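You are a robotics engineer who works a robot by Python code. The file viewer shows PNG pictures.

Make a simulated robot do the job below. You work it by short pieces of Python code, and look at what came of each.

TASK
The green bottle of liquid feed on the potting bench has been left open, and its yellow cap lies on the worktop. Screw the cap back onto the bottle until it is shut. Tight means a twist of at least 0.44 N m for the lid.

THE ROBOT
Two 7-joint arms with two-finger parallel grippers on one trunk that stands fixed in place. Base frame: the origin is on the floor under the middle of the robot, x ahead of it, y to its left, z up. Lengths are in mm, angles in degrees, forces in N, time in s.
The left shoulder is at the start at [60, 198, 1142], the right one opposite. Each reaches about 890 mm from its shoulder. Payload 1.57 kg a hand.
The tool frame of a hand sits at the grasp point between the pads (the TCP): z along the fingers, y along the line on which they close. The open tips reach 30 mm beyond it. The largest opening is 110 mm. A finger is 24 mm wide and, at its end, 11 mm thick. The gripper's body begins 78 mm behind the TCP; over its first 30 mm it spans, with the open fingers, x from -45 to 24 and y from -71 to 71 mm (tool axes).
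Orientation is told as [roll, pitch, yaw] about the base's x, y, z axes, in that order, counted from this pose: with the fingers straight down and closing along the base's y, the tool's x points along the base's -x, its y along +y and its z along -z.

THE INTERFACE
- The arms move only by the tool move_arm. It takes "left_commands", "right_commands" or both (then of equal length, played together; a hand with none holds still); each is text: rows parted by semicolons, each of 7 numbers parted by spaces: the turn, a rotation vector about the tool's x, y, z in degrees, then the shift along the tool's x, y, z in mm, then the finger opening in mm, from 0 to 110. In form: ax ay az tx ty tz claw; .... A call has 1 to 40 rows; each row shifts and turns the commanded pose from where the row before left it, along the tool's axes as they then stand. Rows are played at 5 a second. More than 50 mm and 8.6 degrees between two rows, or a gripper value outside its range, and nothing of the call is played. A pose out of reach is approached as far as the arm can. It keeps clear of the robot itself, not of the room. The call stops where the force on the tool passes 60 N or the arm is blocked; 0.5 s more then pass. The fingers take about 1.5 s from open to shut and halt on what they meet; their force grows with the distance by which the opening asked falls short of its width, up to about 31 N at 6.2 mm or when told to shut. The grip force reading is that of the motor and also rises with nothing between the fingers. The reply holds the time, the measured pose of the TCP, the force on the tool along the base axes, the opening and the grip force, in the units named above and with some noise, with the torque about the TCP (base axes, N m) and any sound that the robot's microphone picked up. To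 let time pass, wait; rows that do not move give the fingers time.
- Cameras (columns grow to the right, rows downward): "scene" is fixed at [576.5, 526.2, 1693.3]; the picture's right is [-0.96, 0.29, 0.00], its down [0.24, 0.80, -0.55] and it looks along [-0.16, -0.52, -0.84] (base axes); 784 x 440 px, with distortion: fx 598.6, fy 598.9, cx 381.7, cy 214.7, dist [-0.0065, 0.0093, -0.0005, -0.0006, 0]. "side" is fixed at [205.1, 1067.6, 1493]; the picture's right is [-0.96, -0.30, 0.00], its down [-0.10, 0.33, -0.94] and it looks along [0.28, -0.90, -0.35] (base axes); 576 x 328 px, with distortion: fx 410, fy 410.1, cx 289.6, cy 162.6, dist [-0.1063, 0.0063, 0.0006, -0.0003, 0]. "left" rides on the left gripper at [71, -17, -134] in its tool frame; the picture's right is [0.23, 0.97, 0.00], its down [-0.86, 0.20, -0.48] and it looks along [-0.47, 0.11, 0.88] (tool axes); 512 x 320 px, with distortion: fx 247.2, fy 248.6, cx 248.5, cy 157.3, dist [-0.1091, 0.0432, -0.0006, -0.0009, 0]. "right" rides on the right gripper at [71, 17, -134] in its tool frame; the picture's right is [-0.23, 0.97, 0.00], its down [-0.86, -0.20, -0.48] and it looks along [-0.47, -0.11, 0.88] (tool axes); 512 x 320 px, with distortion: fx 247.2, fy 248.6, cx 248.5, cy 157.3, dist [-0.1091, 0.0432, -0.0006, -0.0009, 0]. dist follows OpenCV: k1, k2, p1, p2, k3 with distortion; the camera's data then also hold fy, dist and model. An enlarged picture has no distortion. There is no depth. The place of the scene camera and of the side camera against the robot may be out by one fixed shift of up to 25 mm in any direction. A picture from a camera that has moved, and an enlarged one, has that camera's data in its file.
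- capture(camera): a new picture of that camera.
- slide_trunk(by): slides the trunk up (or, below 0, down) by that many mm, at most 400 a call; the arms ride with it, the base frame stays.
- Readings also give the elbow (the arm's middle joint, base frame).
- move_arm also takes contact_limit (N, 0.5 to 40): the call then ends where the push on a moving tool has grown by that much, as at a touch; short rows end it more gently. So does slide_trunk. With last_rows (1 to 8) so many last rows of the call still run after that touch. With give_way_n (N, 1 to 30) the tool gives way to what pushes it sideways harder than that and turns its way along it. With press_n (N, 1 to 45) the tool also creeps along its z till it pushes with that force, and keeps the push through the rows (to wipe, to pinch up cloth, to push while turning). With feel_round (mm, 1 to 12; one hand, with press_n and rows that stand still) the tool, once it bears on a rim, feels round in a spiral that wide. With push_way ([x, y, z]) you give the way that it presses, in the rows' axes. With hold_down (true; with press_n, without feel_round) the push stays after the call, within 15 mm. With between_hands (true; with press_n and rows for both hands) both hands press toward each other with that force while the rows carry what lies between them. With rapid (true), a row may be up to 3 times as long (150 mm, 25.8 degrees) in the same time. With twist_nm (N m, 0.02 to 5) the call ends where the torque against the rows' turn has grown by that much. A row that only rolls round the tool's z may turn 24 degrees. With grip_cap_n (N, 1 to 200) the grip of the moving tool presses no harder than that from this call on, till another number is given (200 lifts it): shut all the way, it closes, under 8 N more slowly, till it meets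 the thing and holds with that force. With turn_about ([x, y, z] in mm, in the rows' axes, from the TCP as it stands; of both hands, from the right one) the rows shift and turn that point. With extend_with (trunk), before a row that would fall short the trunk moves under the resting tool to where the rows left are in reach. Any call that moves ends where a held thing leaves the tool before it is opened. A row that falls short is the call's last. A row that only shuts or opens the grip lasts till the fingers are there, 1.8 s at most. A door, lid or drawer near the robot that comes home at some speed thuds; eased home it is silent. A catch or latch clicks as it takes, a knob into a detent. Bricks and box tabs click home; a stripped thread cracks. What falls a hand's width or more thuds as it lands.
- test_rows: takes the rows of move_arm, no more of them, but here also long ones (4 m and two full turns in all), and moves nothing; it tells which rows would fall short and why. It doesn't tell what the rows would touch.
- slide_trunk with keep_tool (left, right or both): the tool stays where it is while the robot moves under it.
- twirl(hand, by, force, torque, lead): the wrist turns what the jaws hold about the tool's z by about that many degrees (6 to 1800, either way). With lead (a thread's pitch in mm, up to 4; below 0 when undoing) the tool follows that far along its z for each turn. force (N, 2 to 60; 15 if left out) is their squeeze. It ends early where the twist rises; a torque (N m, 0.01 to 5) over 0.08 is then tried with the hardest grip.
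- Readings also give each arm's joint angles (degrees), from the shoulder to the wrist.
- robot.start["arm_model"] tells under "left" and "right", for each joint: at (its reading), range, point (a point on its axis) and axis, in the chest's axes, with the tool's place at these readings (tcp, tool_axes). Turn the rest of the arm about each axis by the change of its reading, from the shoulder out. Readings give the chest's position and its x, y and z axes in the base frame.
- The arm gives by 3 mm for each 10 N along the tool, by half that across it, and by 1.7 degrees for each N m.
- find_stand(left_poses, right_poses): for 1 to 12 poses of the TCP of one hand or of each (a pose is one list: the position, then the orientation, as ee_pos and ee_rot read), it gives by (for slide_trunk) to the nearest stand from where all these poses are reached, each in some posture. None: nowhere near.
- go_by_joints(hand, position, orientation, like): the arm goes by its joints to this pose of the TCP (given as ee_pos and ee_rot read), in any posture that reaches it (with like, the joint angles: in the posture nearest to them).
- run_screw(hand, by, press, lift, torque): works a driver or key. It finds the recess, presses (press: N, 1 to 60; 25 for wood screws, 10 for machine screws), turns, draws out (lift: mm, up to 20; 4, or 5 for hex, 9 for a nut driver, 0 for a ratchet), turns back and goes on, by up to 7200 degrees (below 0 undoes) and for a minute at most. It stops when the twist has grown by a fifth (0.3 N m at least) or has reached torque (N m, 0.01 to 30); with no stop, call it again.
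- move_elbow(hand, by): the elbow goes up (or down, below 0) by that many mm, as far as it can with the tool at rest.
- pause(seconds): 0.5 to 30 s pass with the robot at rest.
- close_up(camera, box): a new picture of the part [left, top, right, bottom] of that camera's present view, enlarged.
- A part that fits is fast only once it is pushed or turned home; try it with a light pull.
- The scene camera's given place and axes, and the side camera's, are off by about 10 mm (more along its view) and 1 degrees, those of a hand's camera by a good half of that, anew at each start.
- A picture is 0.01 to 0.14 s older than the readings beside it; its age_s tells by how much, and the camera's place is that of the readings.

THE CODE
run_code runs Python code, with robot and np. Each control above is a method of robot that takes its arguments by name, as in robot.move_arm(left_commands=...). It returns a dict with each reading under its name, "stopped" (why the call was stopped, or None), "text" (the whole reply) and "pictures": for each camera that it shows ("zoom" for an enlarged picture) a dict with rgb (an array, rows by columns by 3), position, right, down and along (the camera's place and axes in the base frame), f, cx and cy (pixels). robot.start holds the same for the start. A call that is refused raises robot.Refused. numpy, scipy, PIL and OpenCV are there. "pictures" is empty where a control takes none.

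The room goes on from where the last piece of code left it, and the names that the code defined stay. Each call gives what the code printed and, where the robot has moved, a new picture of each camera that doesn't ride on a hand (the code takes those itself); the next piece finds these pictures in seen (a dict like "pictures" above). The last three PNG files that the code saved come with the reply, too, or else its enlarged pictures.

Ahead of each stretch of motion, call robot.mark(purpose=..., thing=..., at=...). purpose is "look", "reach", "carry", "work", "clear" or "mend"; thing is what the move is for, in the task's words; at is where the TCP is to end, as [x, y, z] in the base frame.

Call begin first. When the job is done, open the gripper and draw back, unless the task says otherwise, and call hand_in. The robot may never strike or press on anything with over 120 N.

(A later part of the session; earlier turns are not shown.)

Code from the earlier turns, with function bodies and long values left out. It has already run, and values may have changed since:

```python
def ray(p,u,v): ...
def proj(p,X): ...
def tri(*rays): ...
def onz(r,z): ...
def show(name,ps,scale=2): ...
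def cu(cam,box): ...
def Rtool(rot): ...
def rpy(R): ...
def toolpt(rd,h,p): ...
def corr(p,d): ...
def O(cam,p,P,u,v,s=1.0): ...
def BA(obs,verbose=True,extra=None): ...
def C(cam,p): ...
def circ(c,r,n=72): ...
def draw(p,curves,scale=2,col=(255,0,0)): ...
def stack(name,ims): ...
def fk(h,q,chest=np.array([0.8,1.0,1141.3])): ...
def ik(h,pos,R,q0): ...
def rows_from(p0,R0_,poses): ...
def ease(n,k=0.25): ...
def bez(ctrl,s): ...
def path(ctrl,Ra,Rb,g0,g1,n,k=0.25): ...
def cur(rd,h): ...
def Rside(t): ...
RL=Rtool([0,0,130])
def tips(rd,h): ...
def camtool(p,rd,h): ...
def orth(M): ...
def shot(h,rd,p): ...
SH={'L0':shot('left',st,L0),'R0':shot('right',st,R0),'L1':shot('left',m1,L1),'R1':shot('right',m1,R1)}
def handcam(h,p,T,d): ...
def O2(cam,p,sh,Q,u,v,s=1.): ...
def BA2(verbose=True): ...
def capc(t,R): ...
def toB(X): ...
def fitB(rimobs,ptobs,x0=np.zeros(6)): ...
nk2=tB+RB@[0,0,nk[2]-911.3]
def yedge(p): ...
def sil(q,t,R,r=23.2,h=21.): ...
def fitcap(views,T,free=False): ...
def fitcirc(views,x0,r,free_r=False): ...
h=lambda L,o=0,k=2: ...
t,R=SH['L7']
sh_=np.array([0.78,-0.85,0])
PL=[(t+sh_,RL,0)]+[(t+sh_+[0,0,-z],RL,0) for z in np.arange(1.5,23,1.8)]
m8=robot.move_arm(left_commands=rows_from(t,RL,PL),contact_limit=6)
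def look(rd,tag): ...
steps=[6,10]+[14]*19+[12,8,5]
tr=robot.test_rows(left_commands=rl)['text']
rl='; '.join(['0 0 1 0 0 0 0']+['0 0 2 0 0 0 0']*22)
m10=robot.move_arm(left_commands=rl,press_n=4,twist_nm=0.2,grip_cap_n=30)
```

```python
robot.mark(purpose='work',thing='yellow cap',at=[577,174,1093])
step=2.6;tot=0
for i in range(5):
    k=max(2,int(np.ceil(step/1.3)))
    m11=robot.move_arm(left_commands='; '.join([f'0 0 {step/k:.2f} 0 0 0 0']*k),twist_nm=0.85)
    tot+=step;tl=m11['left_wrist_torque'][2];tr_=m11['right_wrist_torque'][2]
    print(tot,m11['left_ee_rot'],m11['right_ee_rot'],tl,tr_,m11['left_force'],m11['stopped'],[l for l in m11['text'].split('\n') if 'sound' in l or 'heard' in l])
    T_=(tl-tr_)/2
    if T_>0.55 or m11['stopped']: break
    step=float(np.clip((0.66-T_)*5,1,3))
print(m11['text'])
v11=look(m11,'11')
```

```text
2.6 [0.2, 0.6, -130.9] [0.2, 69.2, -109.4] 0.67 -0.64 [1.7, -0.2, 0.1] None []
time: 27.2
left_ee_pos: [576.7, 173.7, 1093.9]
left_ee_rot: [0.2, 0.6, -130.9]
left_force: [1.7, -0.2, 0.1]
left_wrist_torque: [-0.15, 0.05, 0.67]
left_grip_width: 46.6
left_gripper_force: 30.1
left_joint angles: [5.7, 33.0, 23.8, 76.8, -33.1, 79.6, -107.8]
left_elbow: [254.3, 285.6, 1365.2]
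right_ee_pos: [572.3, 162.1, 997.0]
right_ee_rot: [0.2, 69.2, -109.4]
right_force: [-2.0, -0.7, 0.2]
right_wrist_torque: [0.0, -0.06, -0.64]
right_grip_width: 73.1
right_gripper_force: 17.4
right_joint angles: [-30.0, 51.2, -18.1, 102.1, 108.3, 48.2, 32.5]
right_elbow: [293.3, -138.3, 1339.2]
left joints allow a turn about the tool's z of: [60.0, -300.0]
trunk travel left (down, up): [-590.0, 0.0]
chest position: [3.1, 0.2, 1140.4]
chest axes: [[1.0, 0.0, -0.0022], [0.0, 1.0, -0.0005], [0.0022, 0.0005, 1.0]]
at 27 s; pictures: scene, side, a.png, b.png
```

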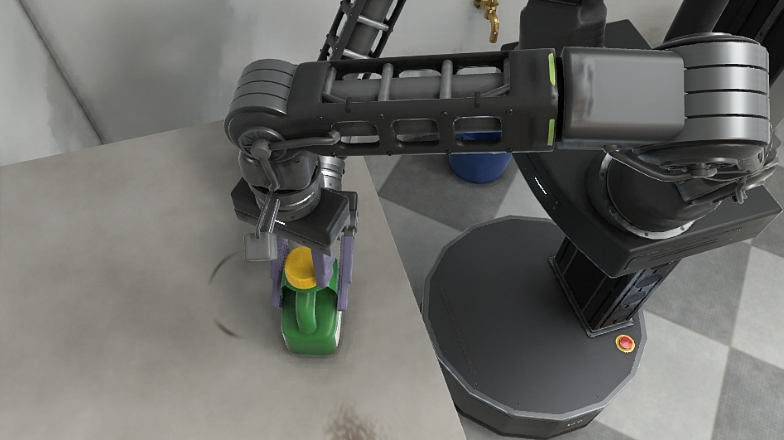

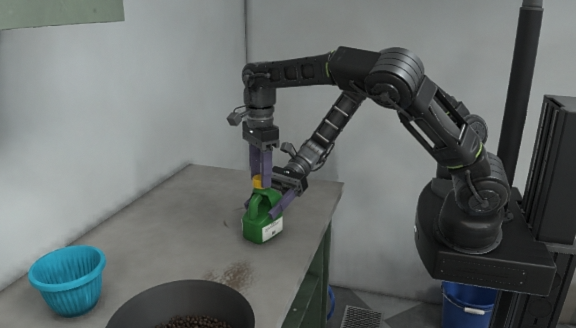

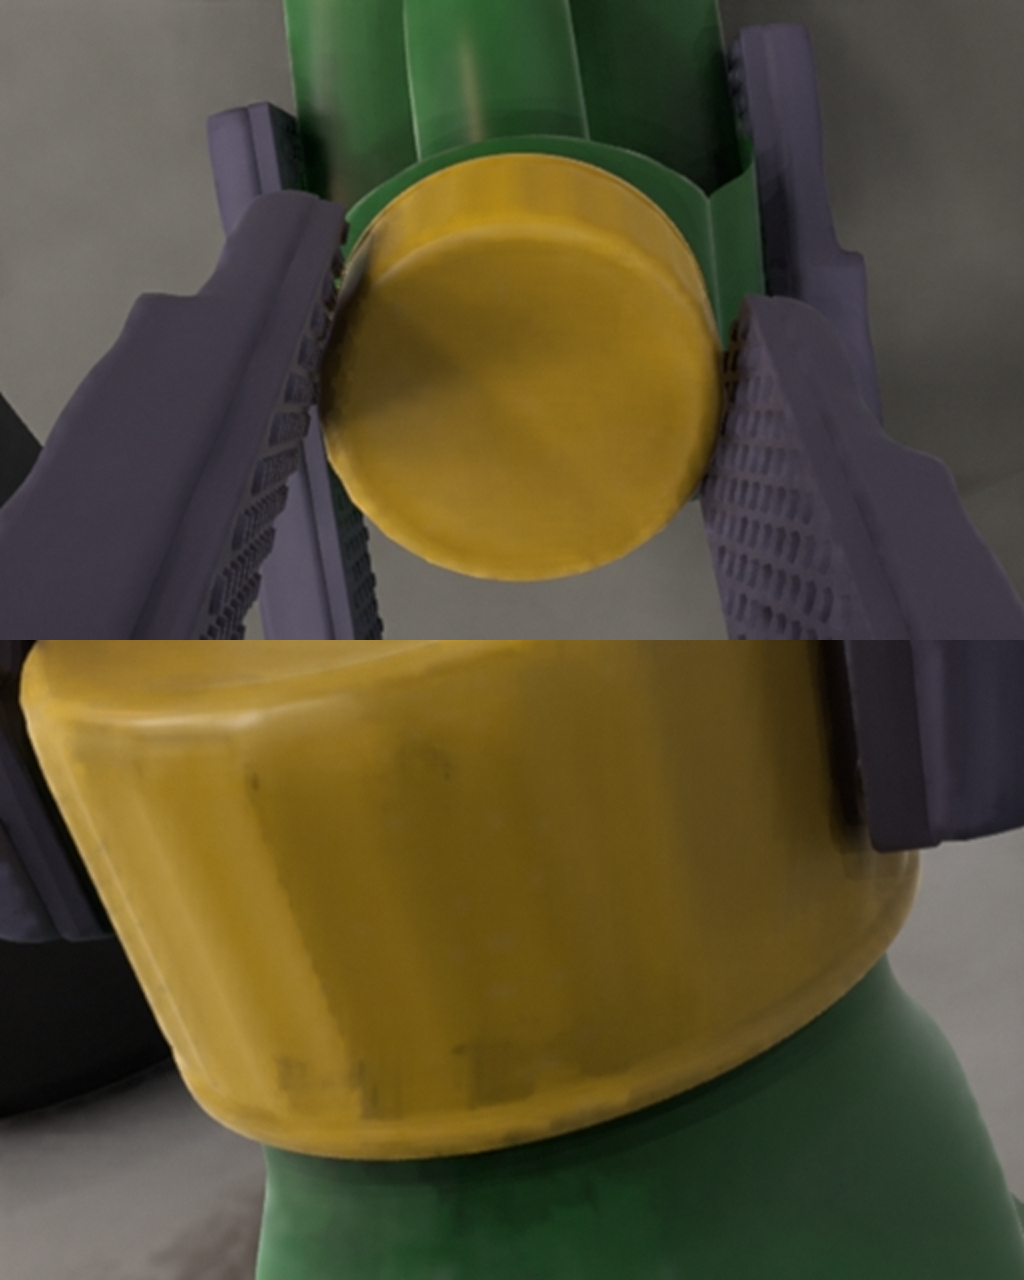

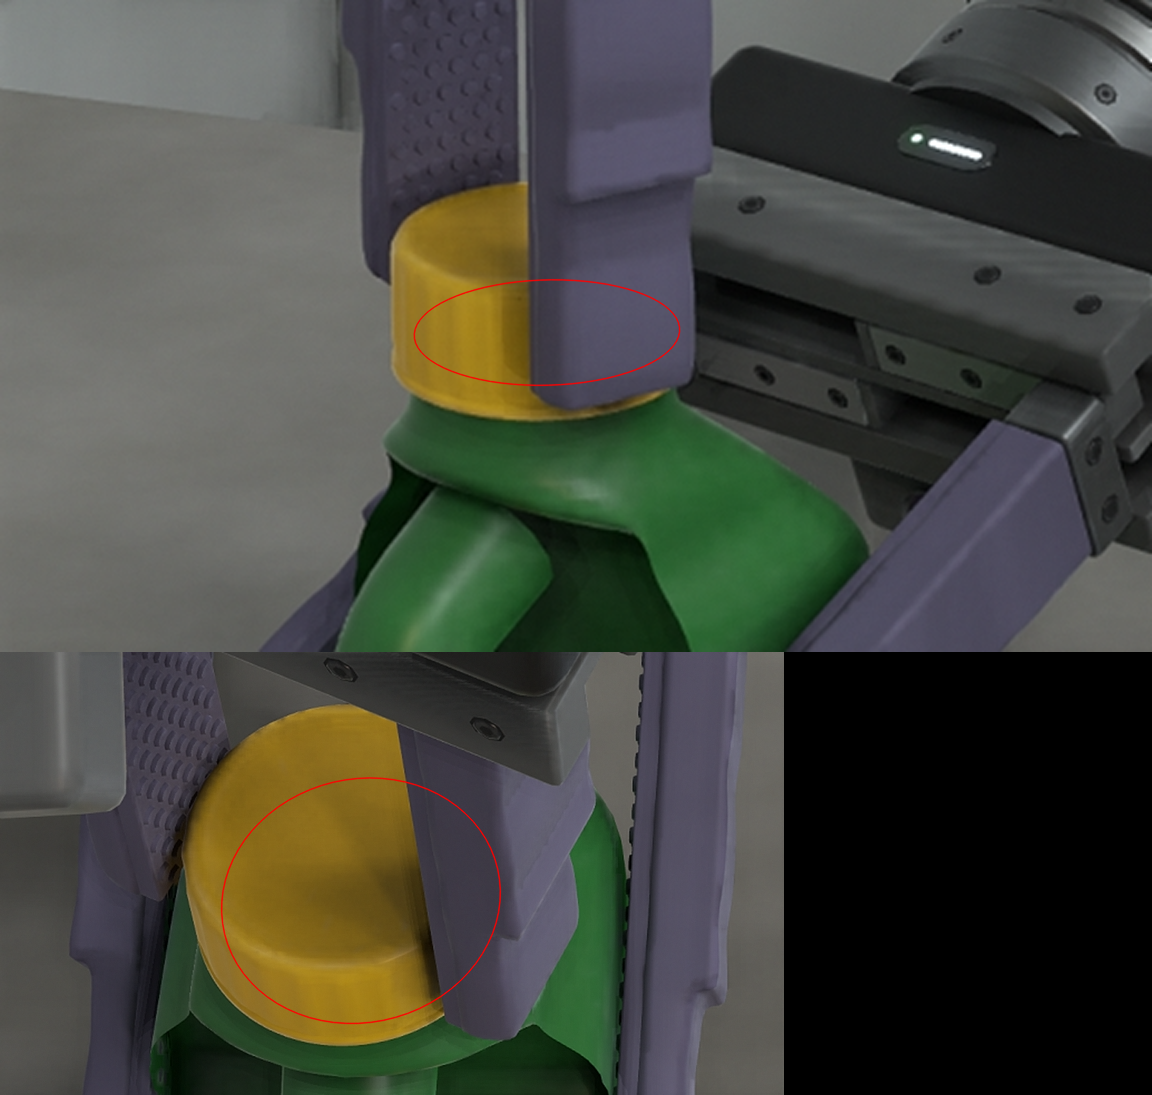

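```python
tL,RLm=SH['L11'];tR,RRm=SH['R11']
n=10
PL=[(tL,RLm,75)]+path([tL,tL+[0,0,34],tL+[-15,3,42],[490,205,1145]],RLm,RLm,75,90,n,k=.35)
PR=[(tR,RRm,100)]+path([tR,tR-RRm[:,2]*125],RRm,RRm,100,104,n,k=.35)
for p_,_,g in PL: print(p_.round(0),round(g))
rl=rows_from(tL,RLm,PL);rr=rows_from(tR,RRm,PR)
print(robot.test_rows(left_commands=rl,right_commands=rr)['text'],PR[-1][0])
```

```text
[ 577.  174. 1094.] 75
[ 577.  174. 1098.] 76
[ 576.  174. 1105.] 77
[ 574.  174. 1114.] 78
[ 569.  176. 1122.] 80
[ 561.  179. 1129.] 82
[ 548.  183. 1134.] 85
[ 531.  189. 1139.] 87
[ 513.  196. 1142.] 88
[ 498.  202. 1144.] 89
[ 490.  205. 1145.] 90
every row is in reach [ 532.71824394   51.99360882 1041.8935567 ]
at 27 s; pictures: scene, side
```

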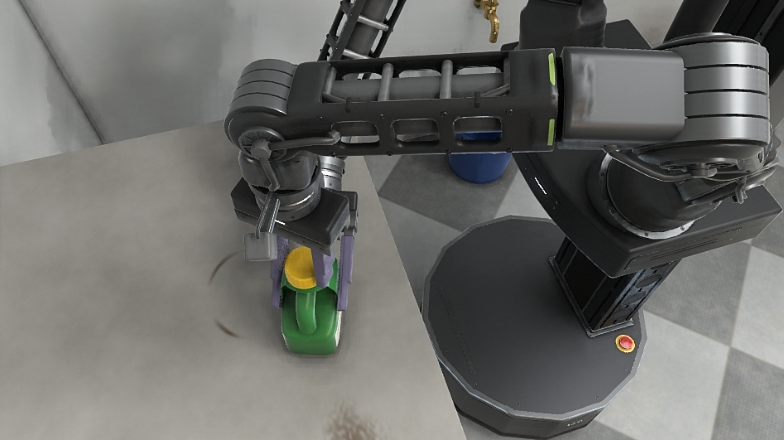

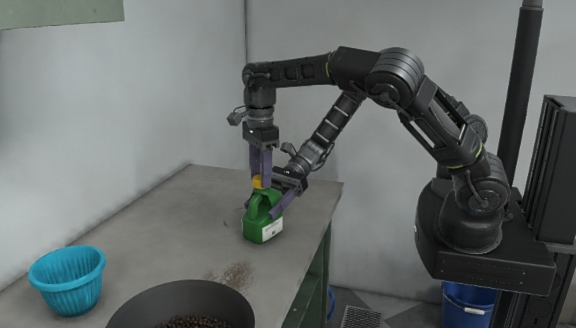

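```python
robot.mark(purpose='clear',thing='yellow cap and green bottle',at=[490,205,1145])
m12=robot.move_arm(left_commands=rl,right_commands=rr)
print(m12['text'])
d13=cu('side',[243,165,285,203]);d14=cu('side',[205,165,315,275]);s13=cu('scene',[240,220,390,400]);R12=robot.capture(camera='right')['pictures']['right']
stack('a.png',[draw(d13,[]),draw(d14,[])]);stack('b.png',[draw(s13,[],1),draw(R12,[])])
s14=cu('scene',[280,240,335,295])
tc,Rc,ims=fitcap([C('side',d13),C('scene',s14)],(np.array([576,173.5,1093.5]),RL));print(tc,Rc[:,2],np.degrees(np.arccos(-Rc[2,2])))
```

```text
time: 31.0
left_ee_pos: [490.8, 207.3, 1143.6]
left_ee_rot: [0.6, 0.3, -132.0]
left_force: [0.2, -0.3, 0.4]
left_wrist_torque: [0.01, 0.01, -0.03]
left_grip_width: 90.2
left_gripper_force: 0.0
left_joint angles: [-2.0, 12.3, 9.5, 94.0, -22.2, 78.1, -115.4]
left_elbow: [159.7, 291.5, 1420.1]
right_ee_pos: [536.1, 50.6, 1041.4]
right_ee_rot: [-0.1, 69.0, -108.6]
right_force: [1.0, -0.4, 0.7]
right_wrist_torque: [0.03, 0.0, 0.05]
right_grip_width: 104.1
right_gripper_force: 0.1
right_joint angles: [-25.1, 34.8, -24.4, 115.9, 94.0, 54.8, 35.1]
right_elbow: [250.8, -211.8, 1387.4]
left joints allow a turn about the tool's z of: [60.0, -290.0]
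right joints allow a turn about the tool's z of: [130.0, -210.0]
trunk travel left (down, up): [-590.0, 0.0]
chest position: [2.4, 0.1, 1140.3]
chest axes: [[1.0, 0.0, -0.0017], [0.0, 1.0, -0.0003], [0.0017, 0.0003, 1.0]]
[ 0.47  1.43 15.07  0.02 -0.04 23.39 21.4 ] median res 0.09
[ 575.20552616  172.21592334 1078.43470356] [-0.00013786  0.00069868 -0.99999975] 0.040803507446299715
at 31 s; pictures: scene, side, a.png, b.png
```

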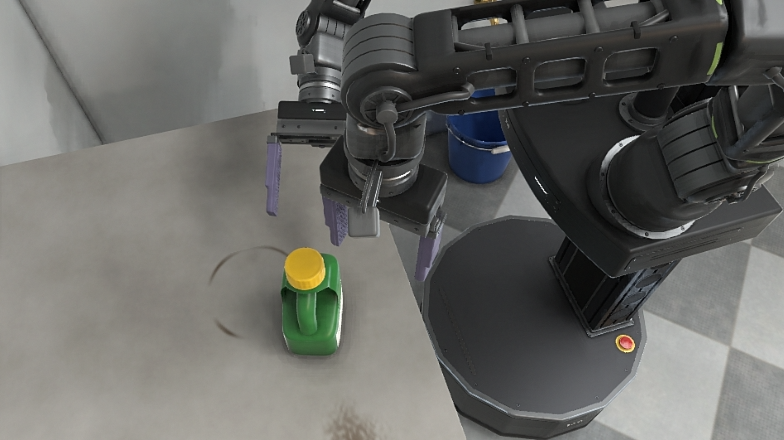

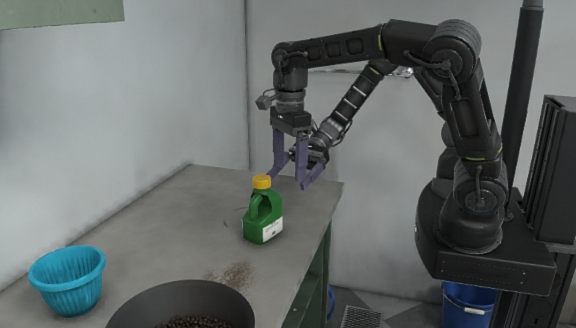

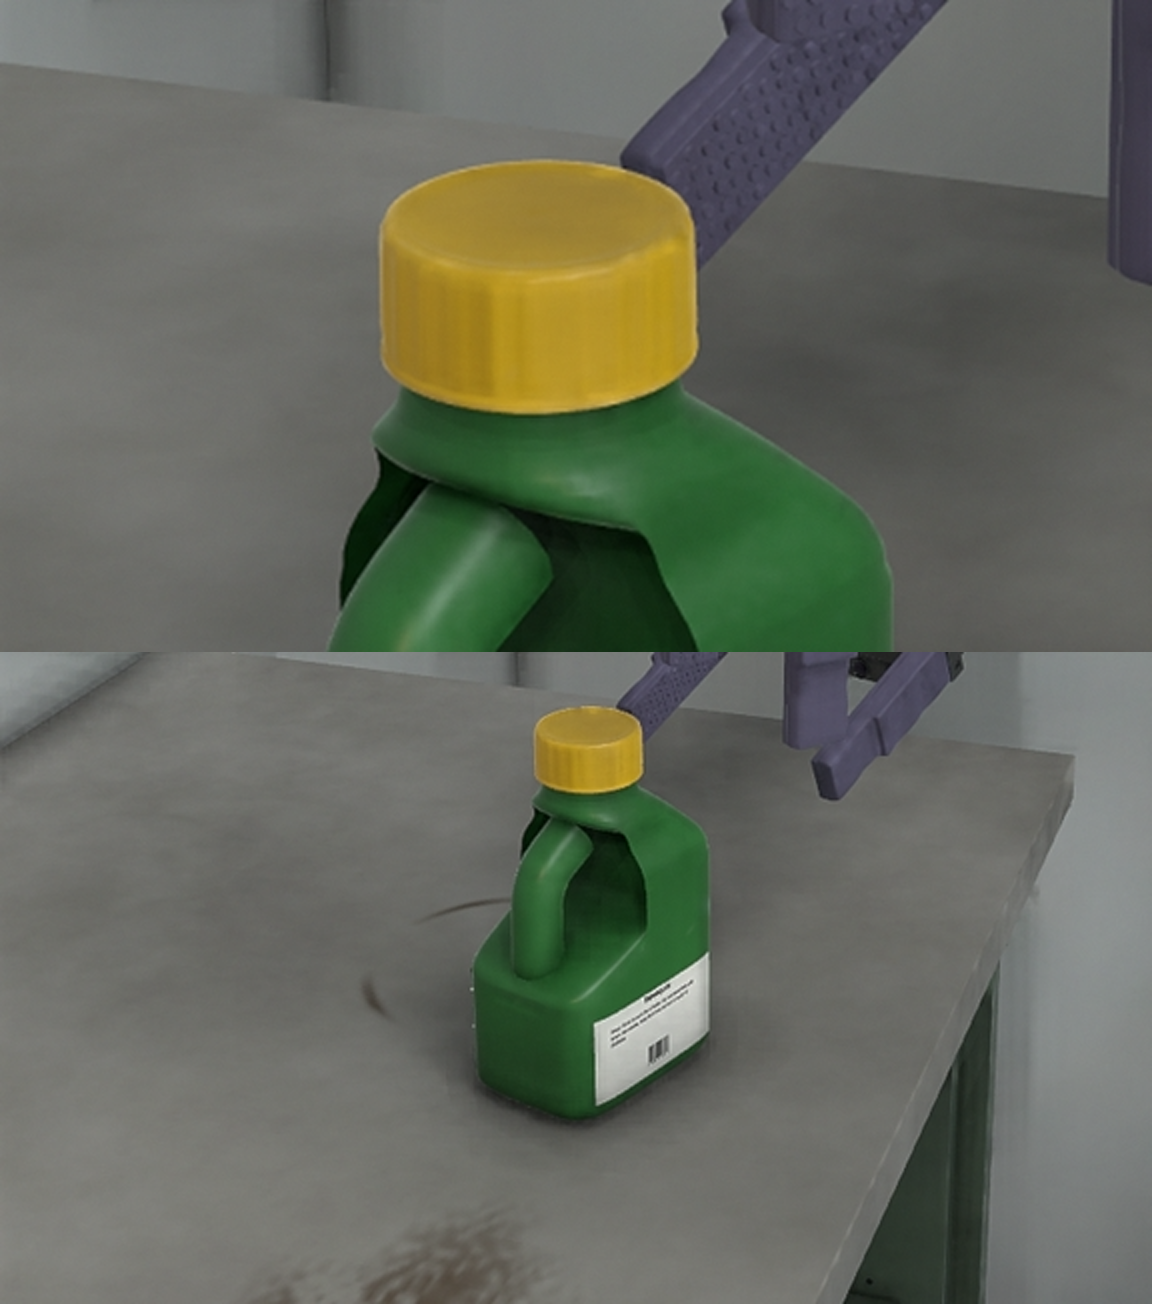

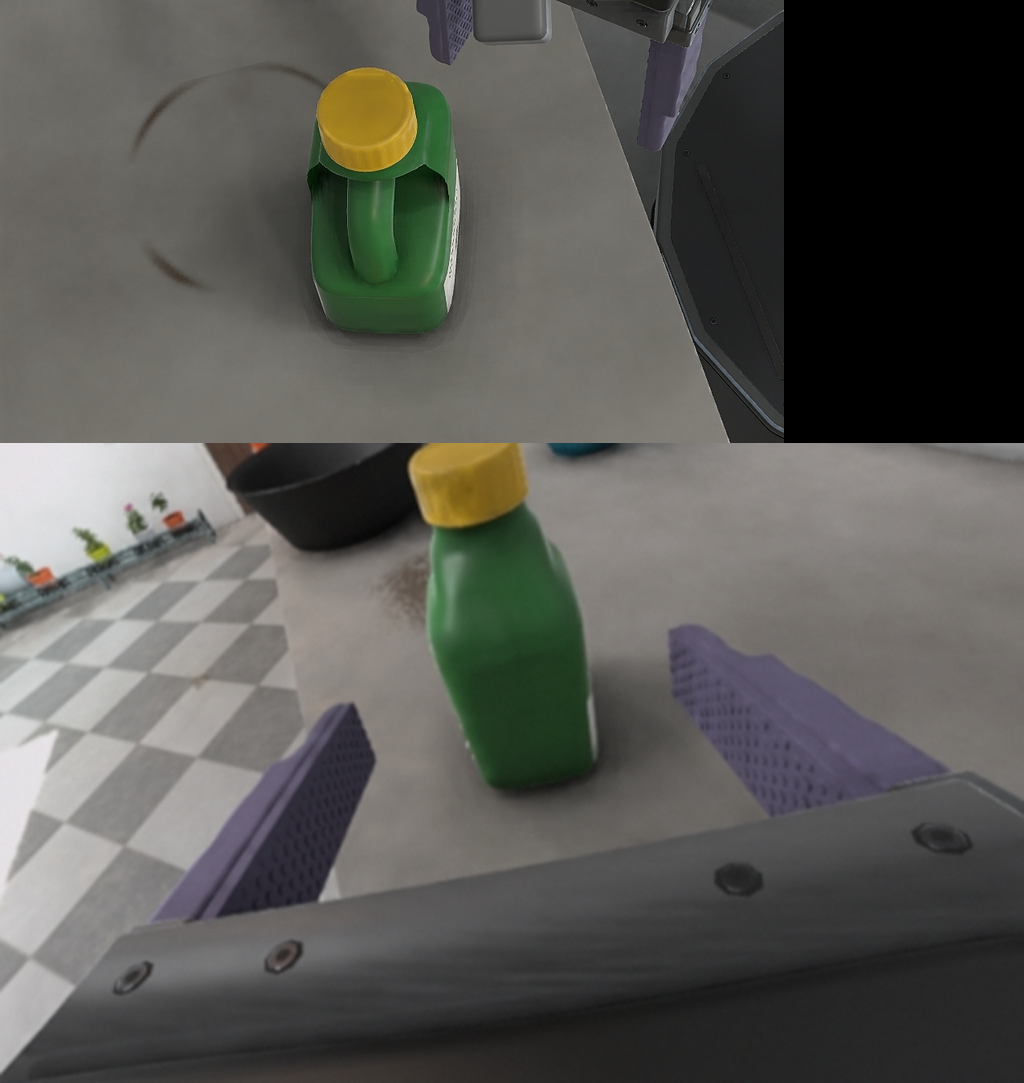

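Request:
hand_in()

```text
Handed in.
```

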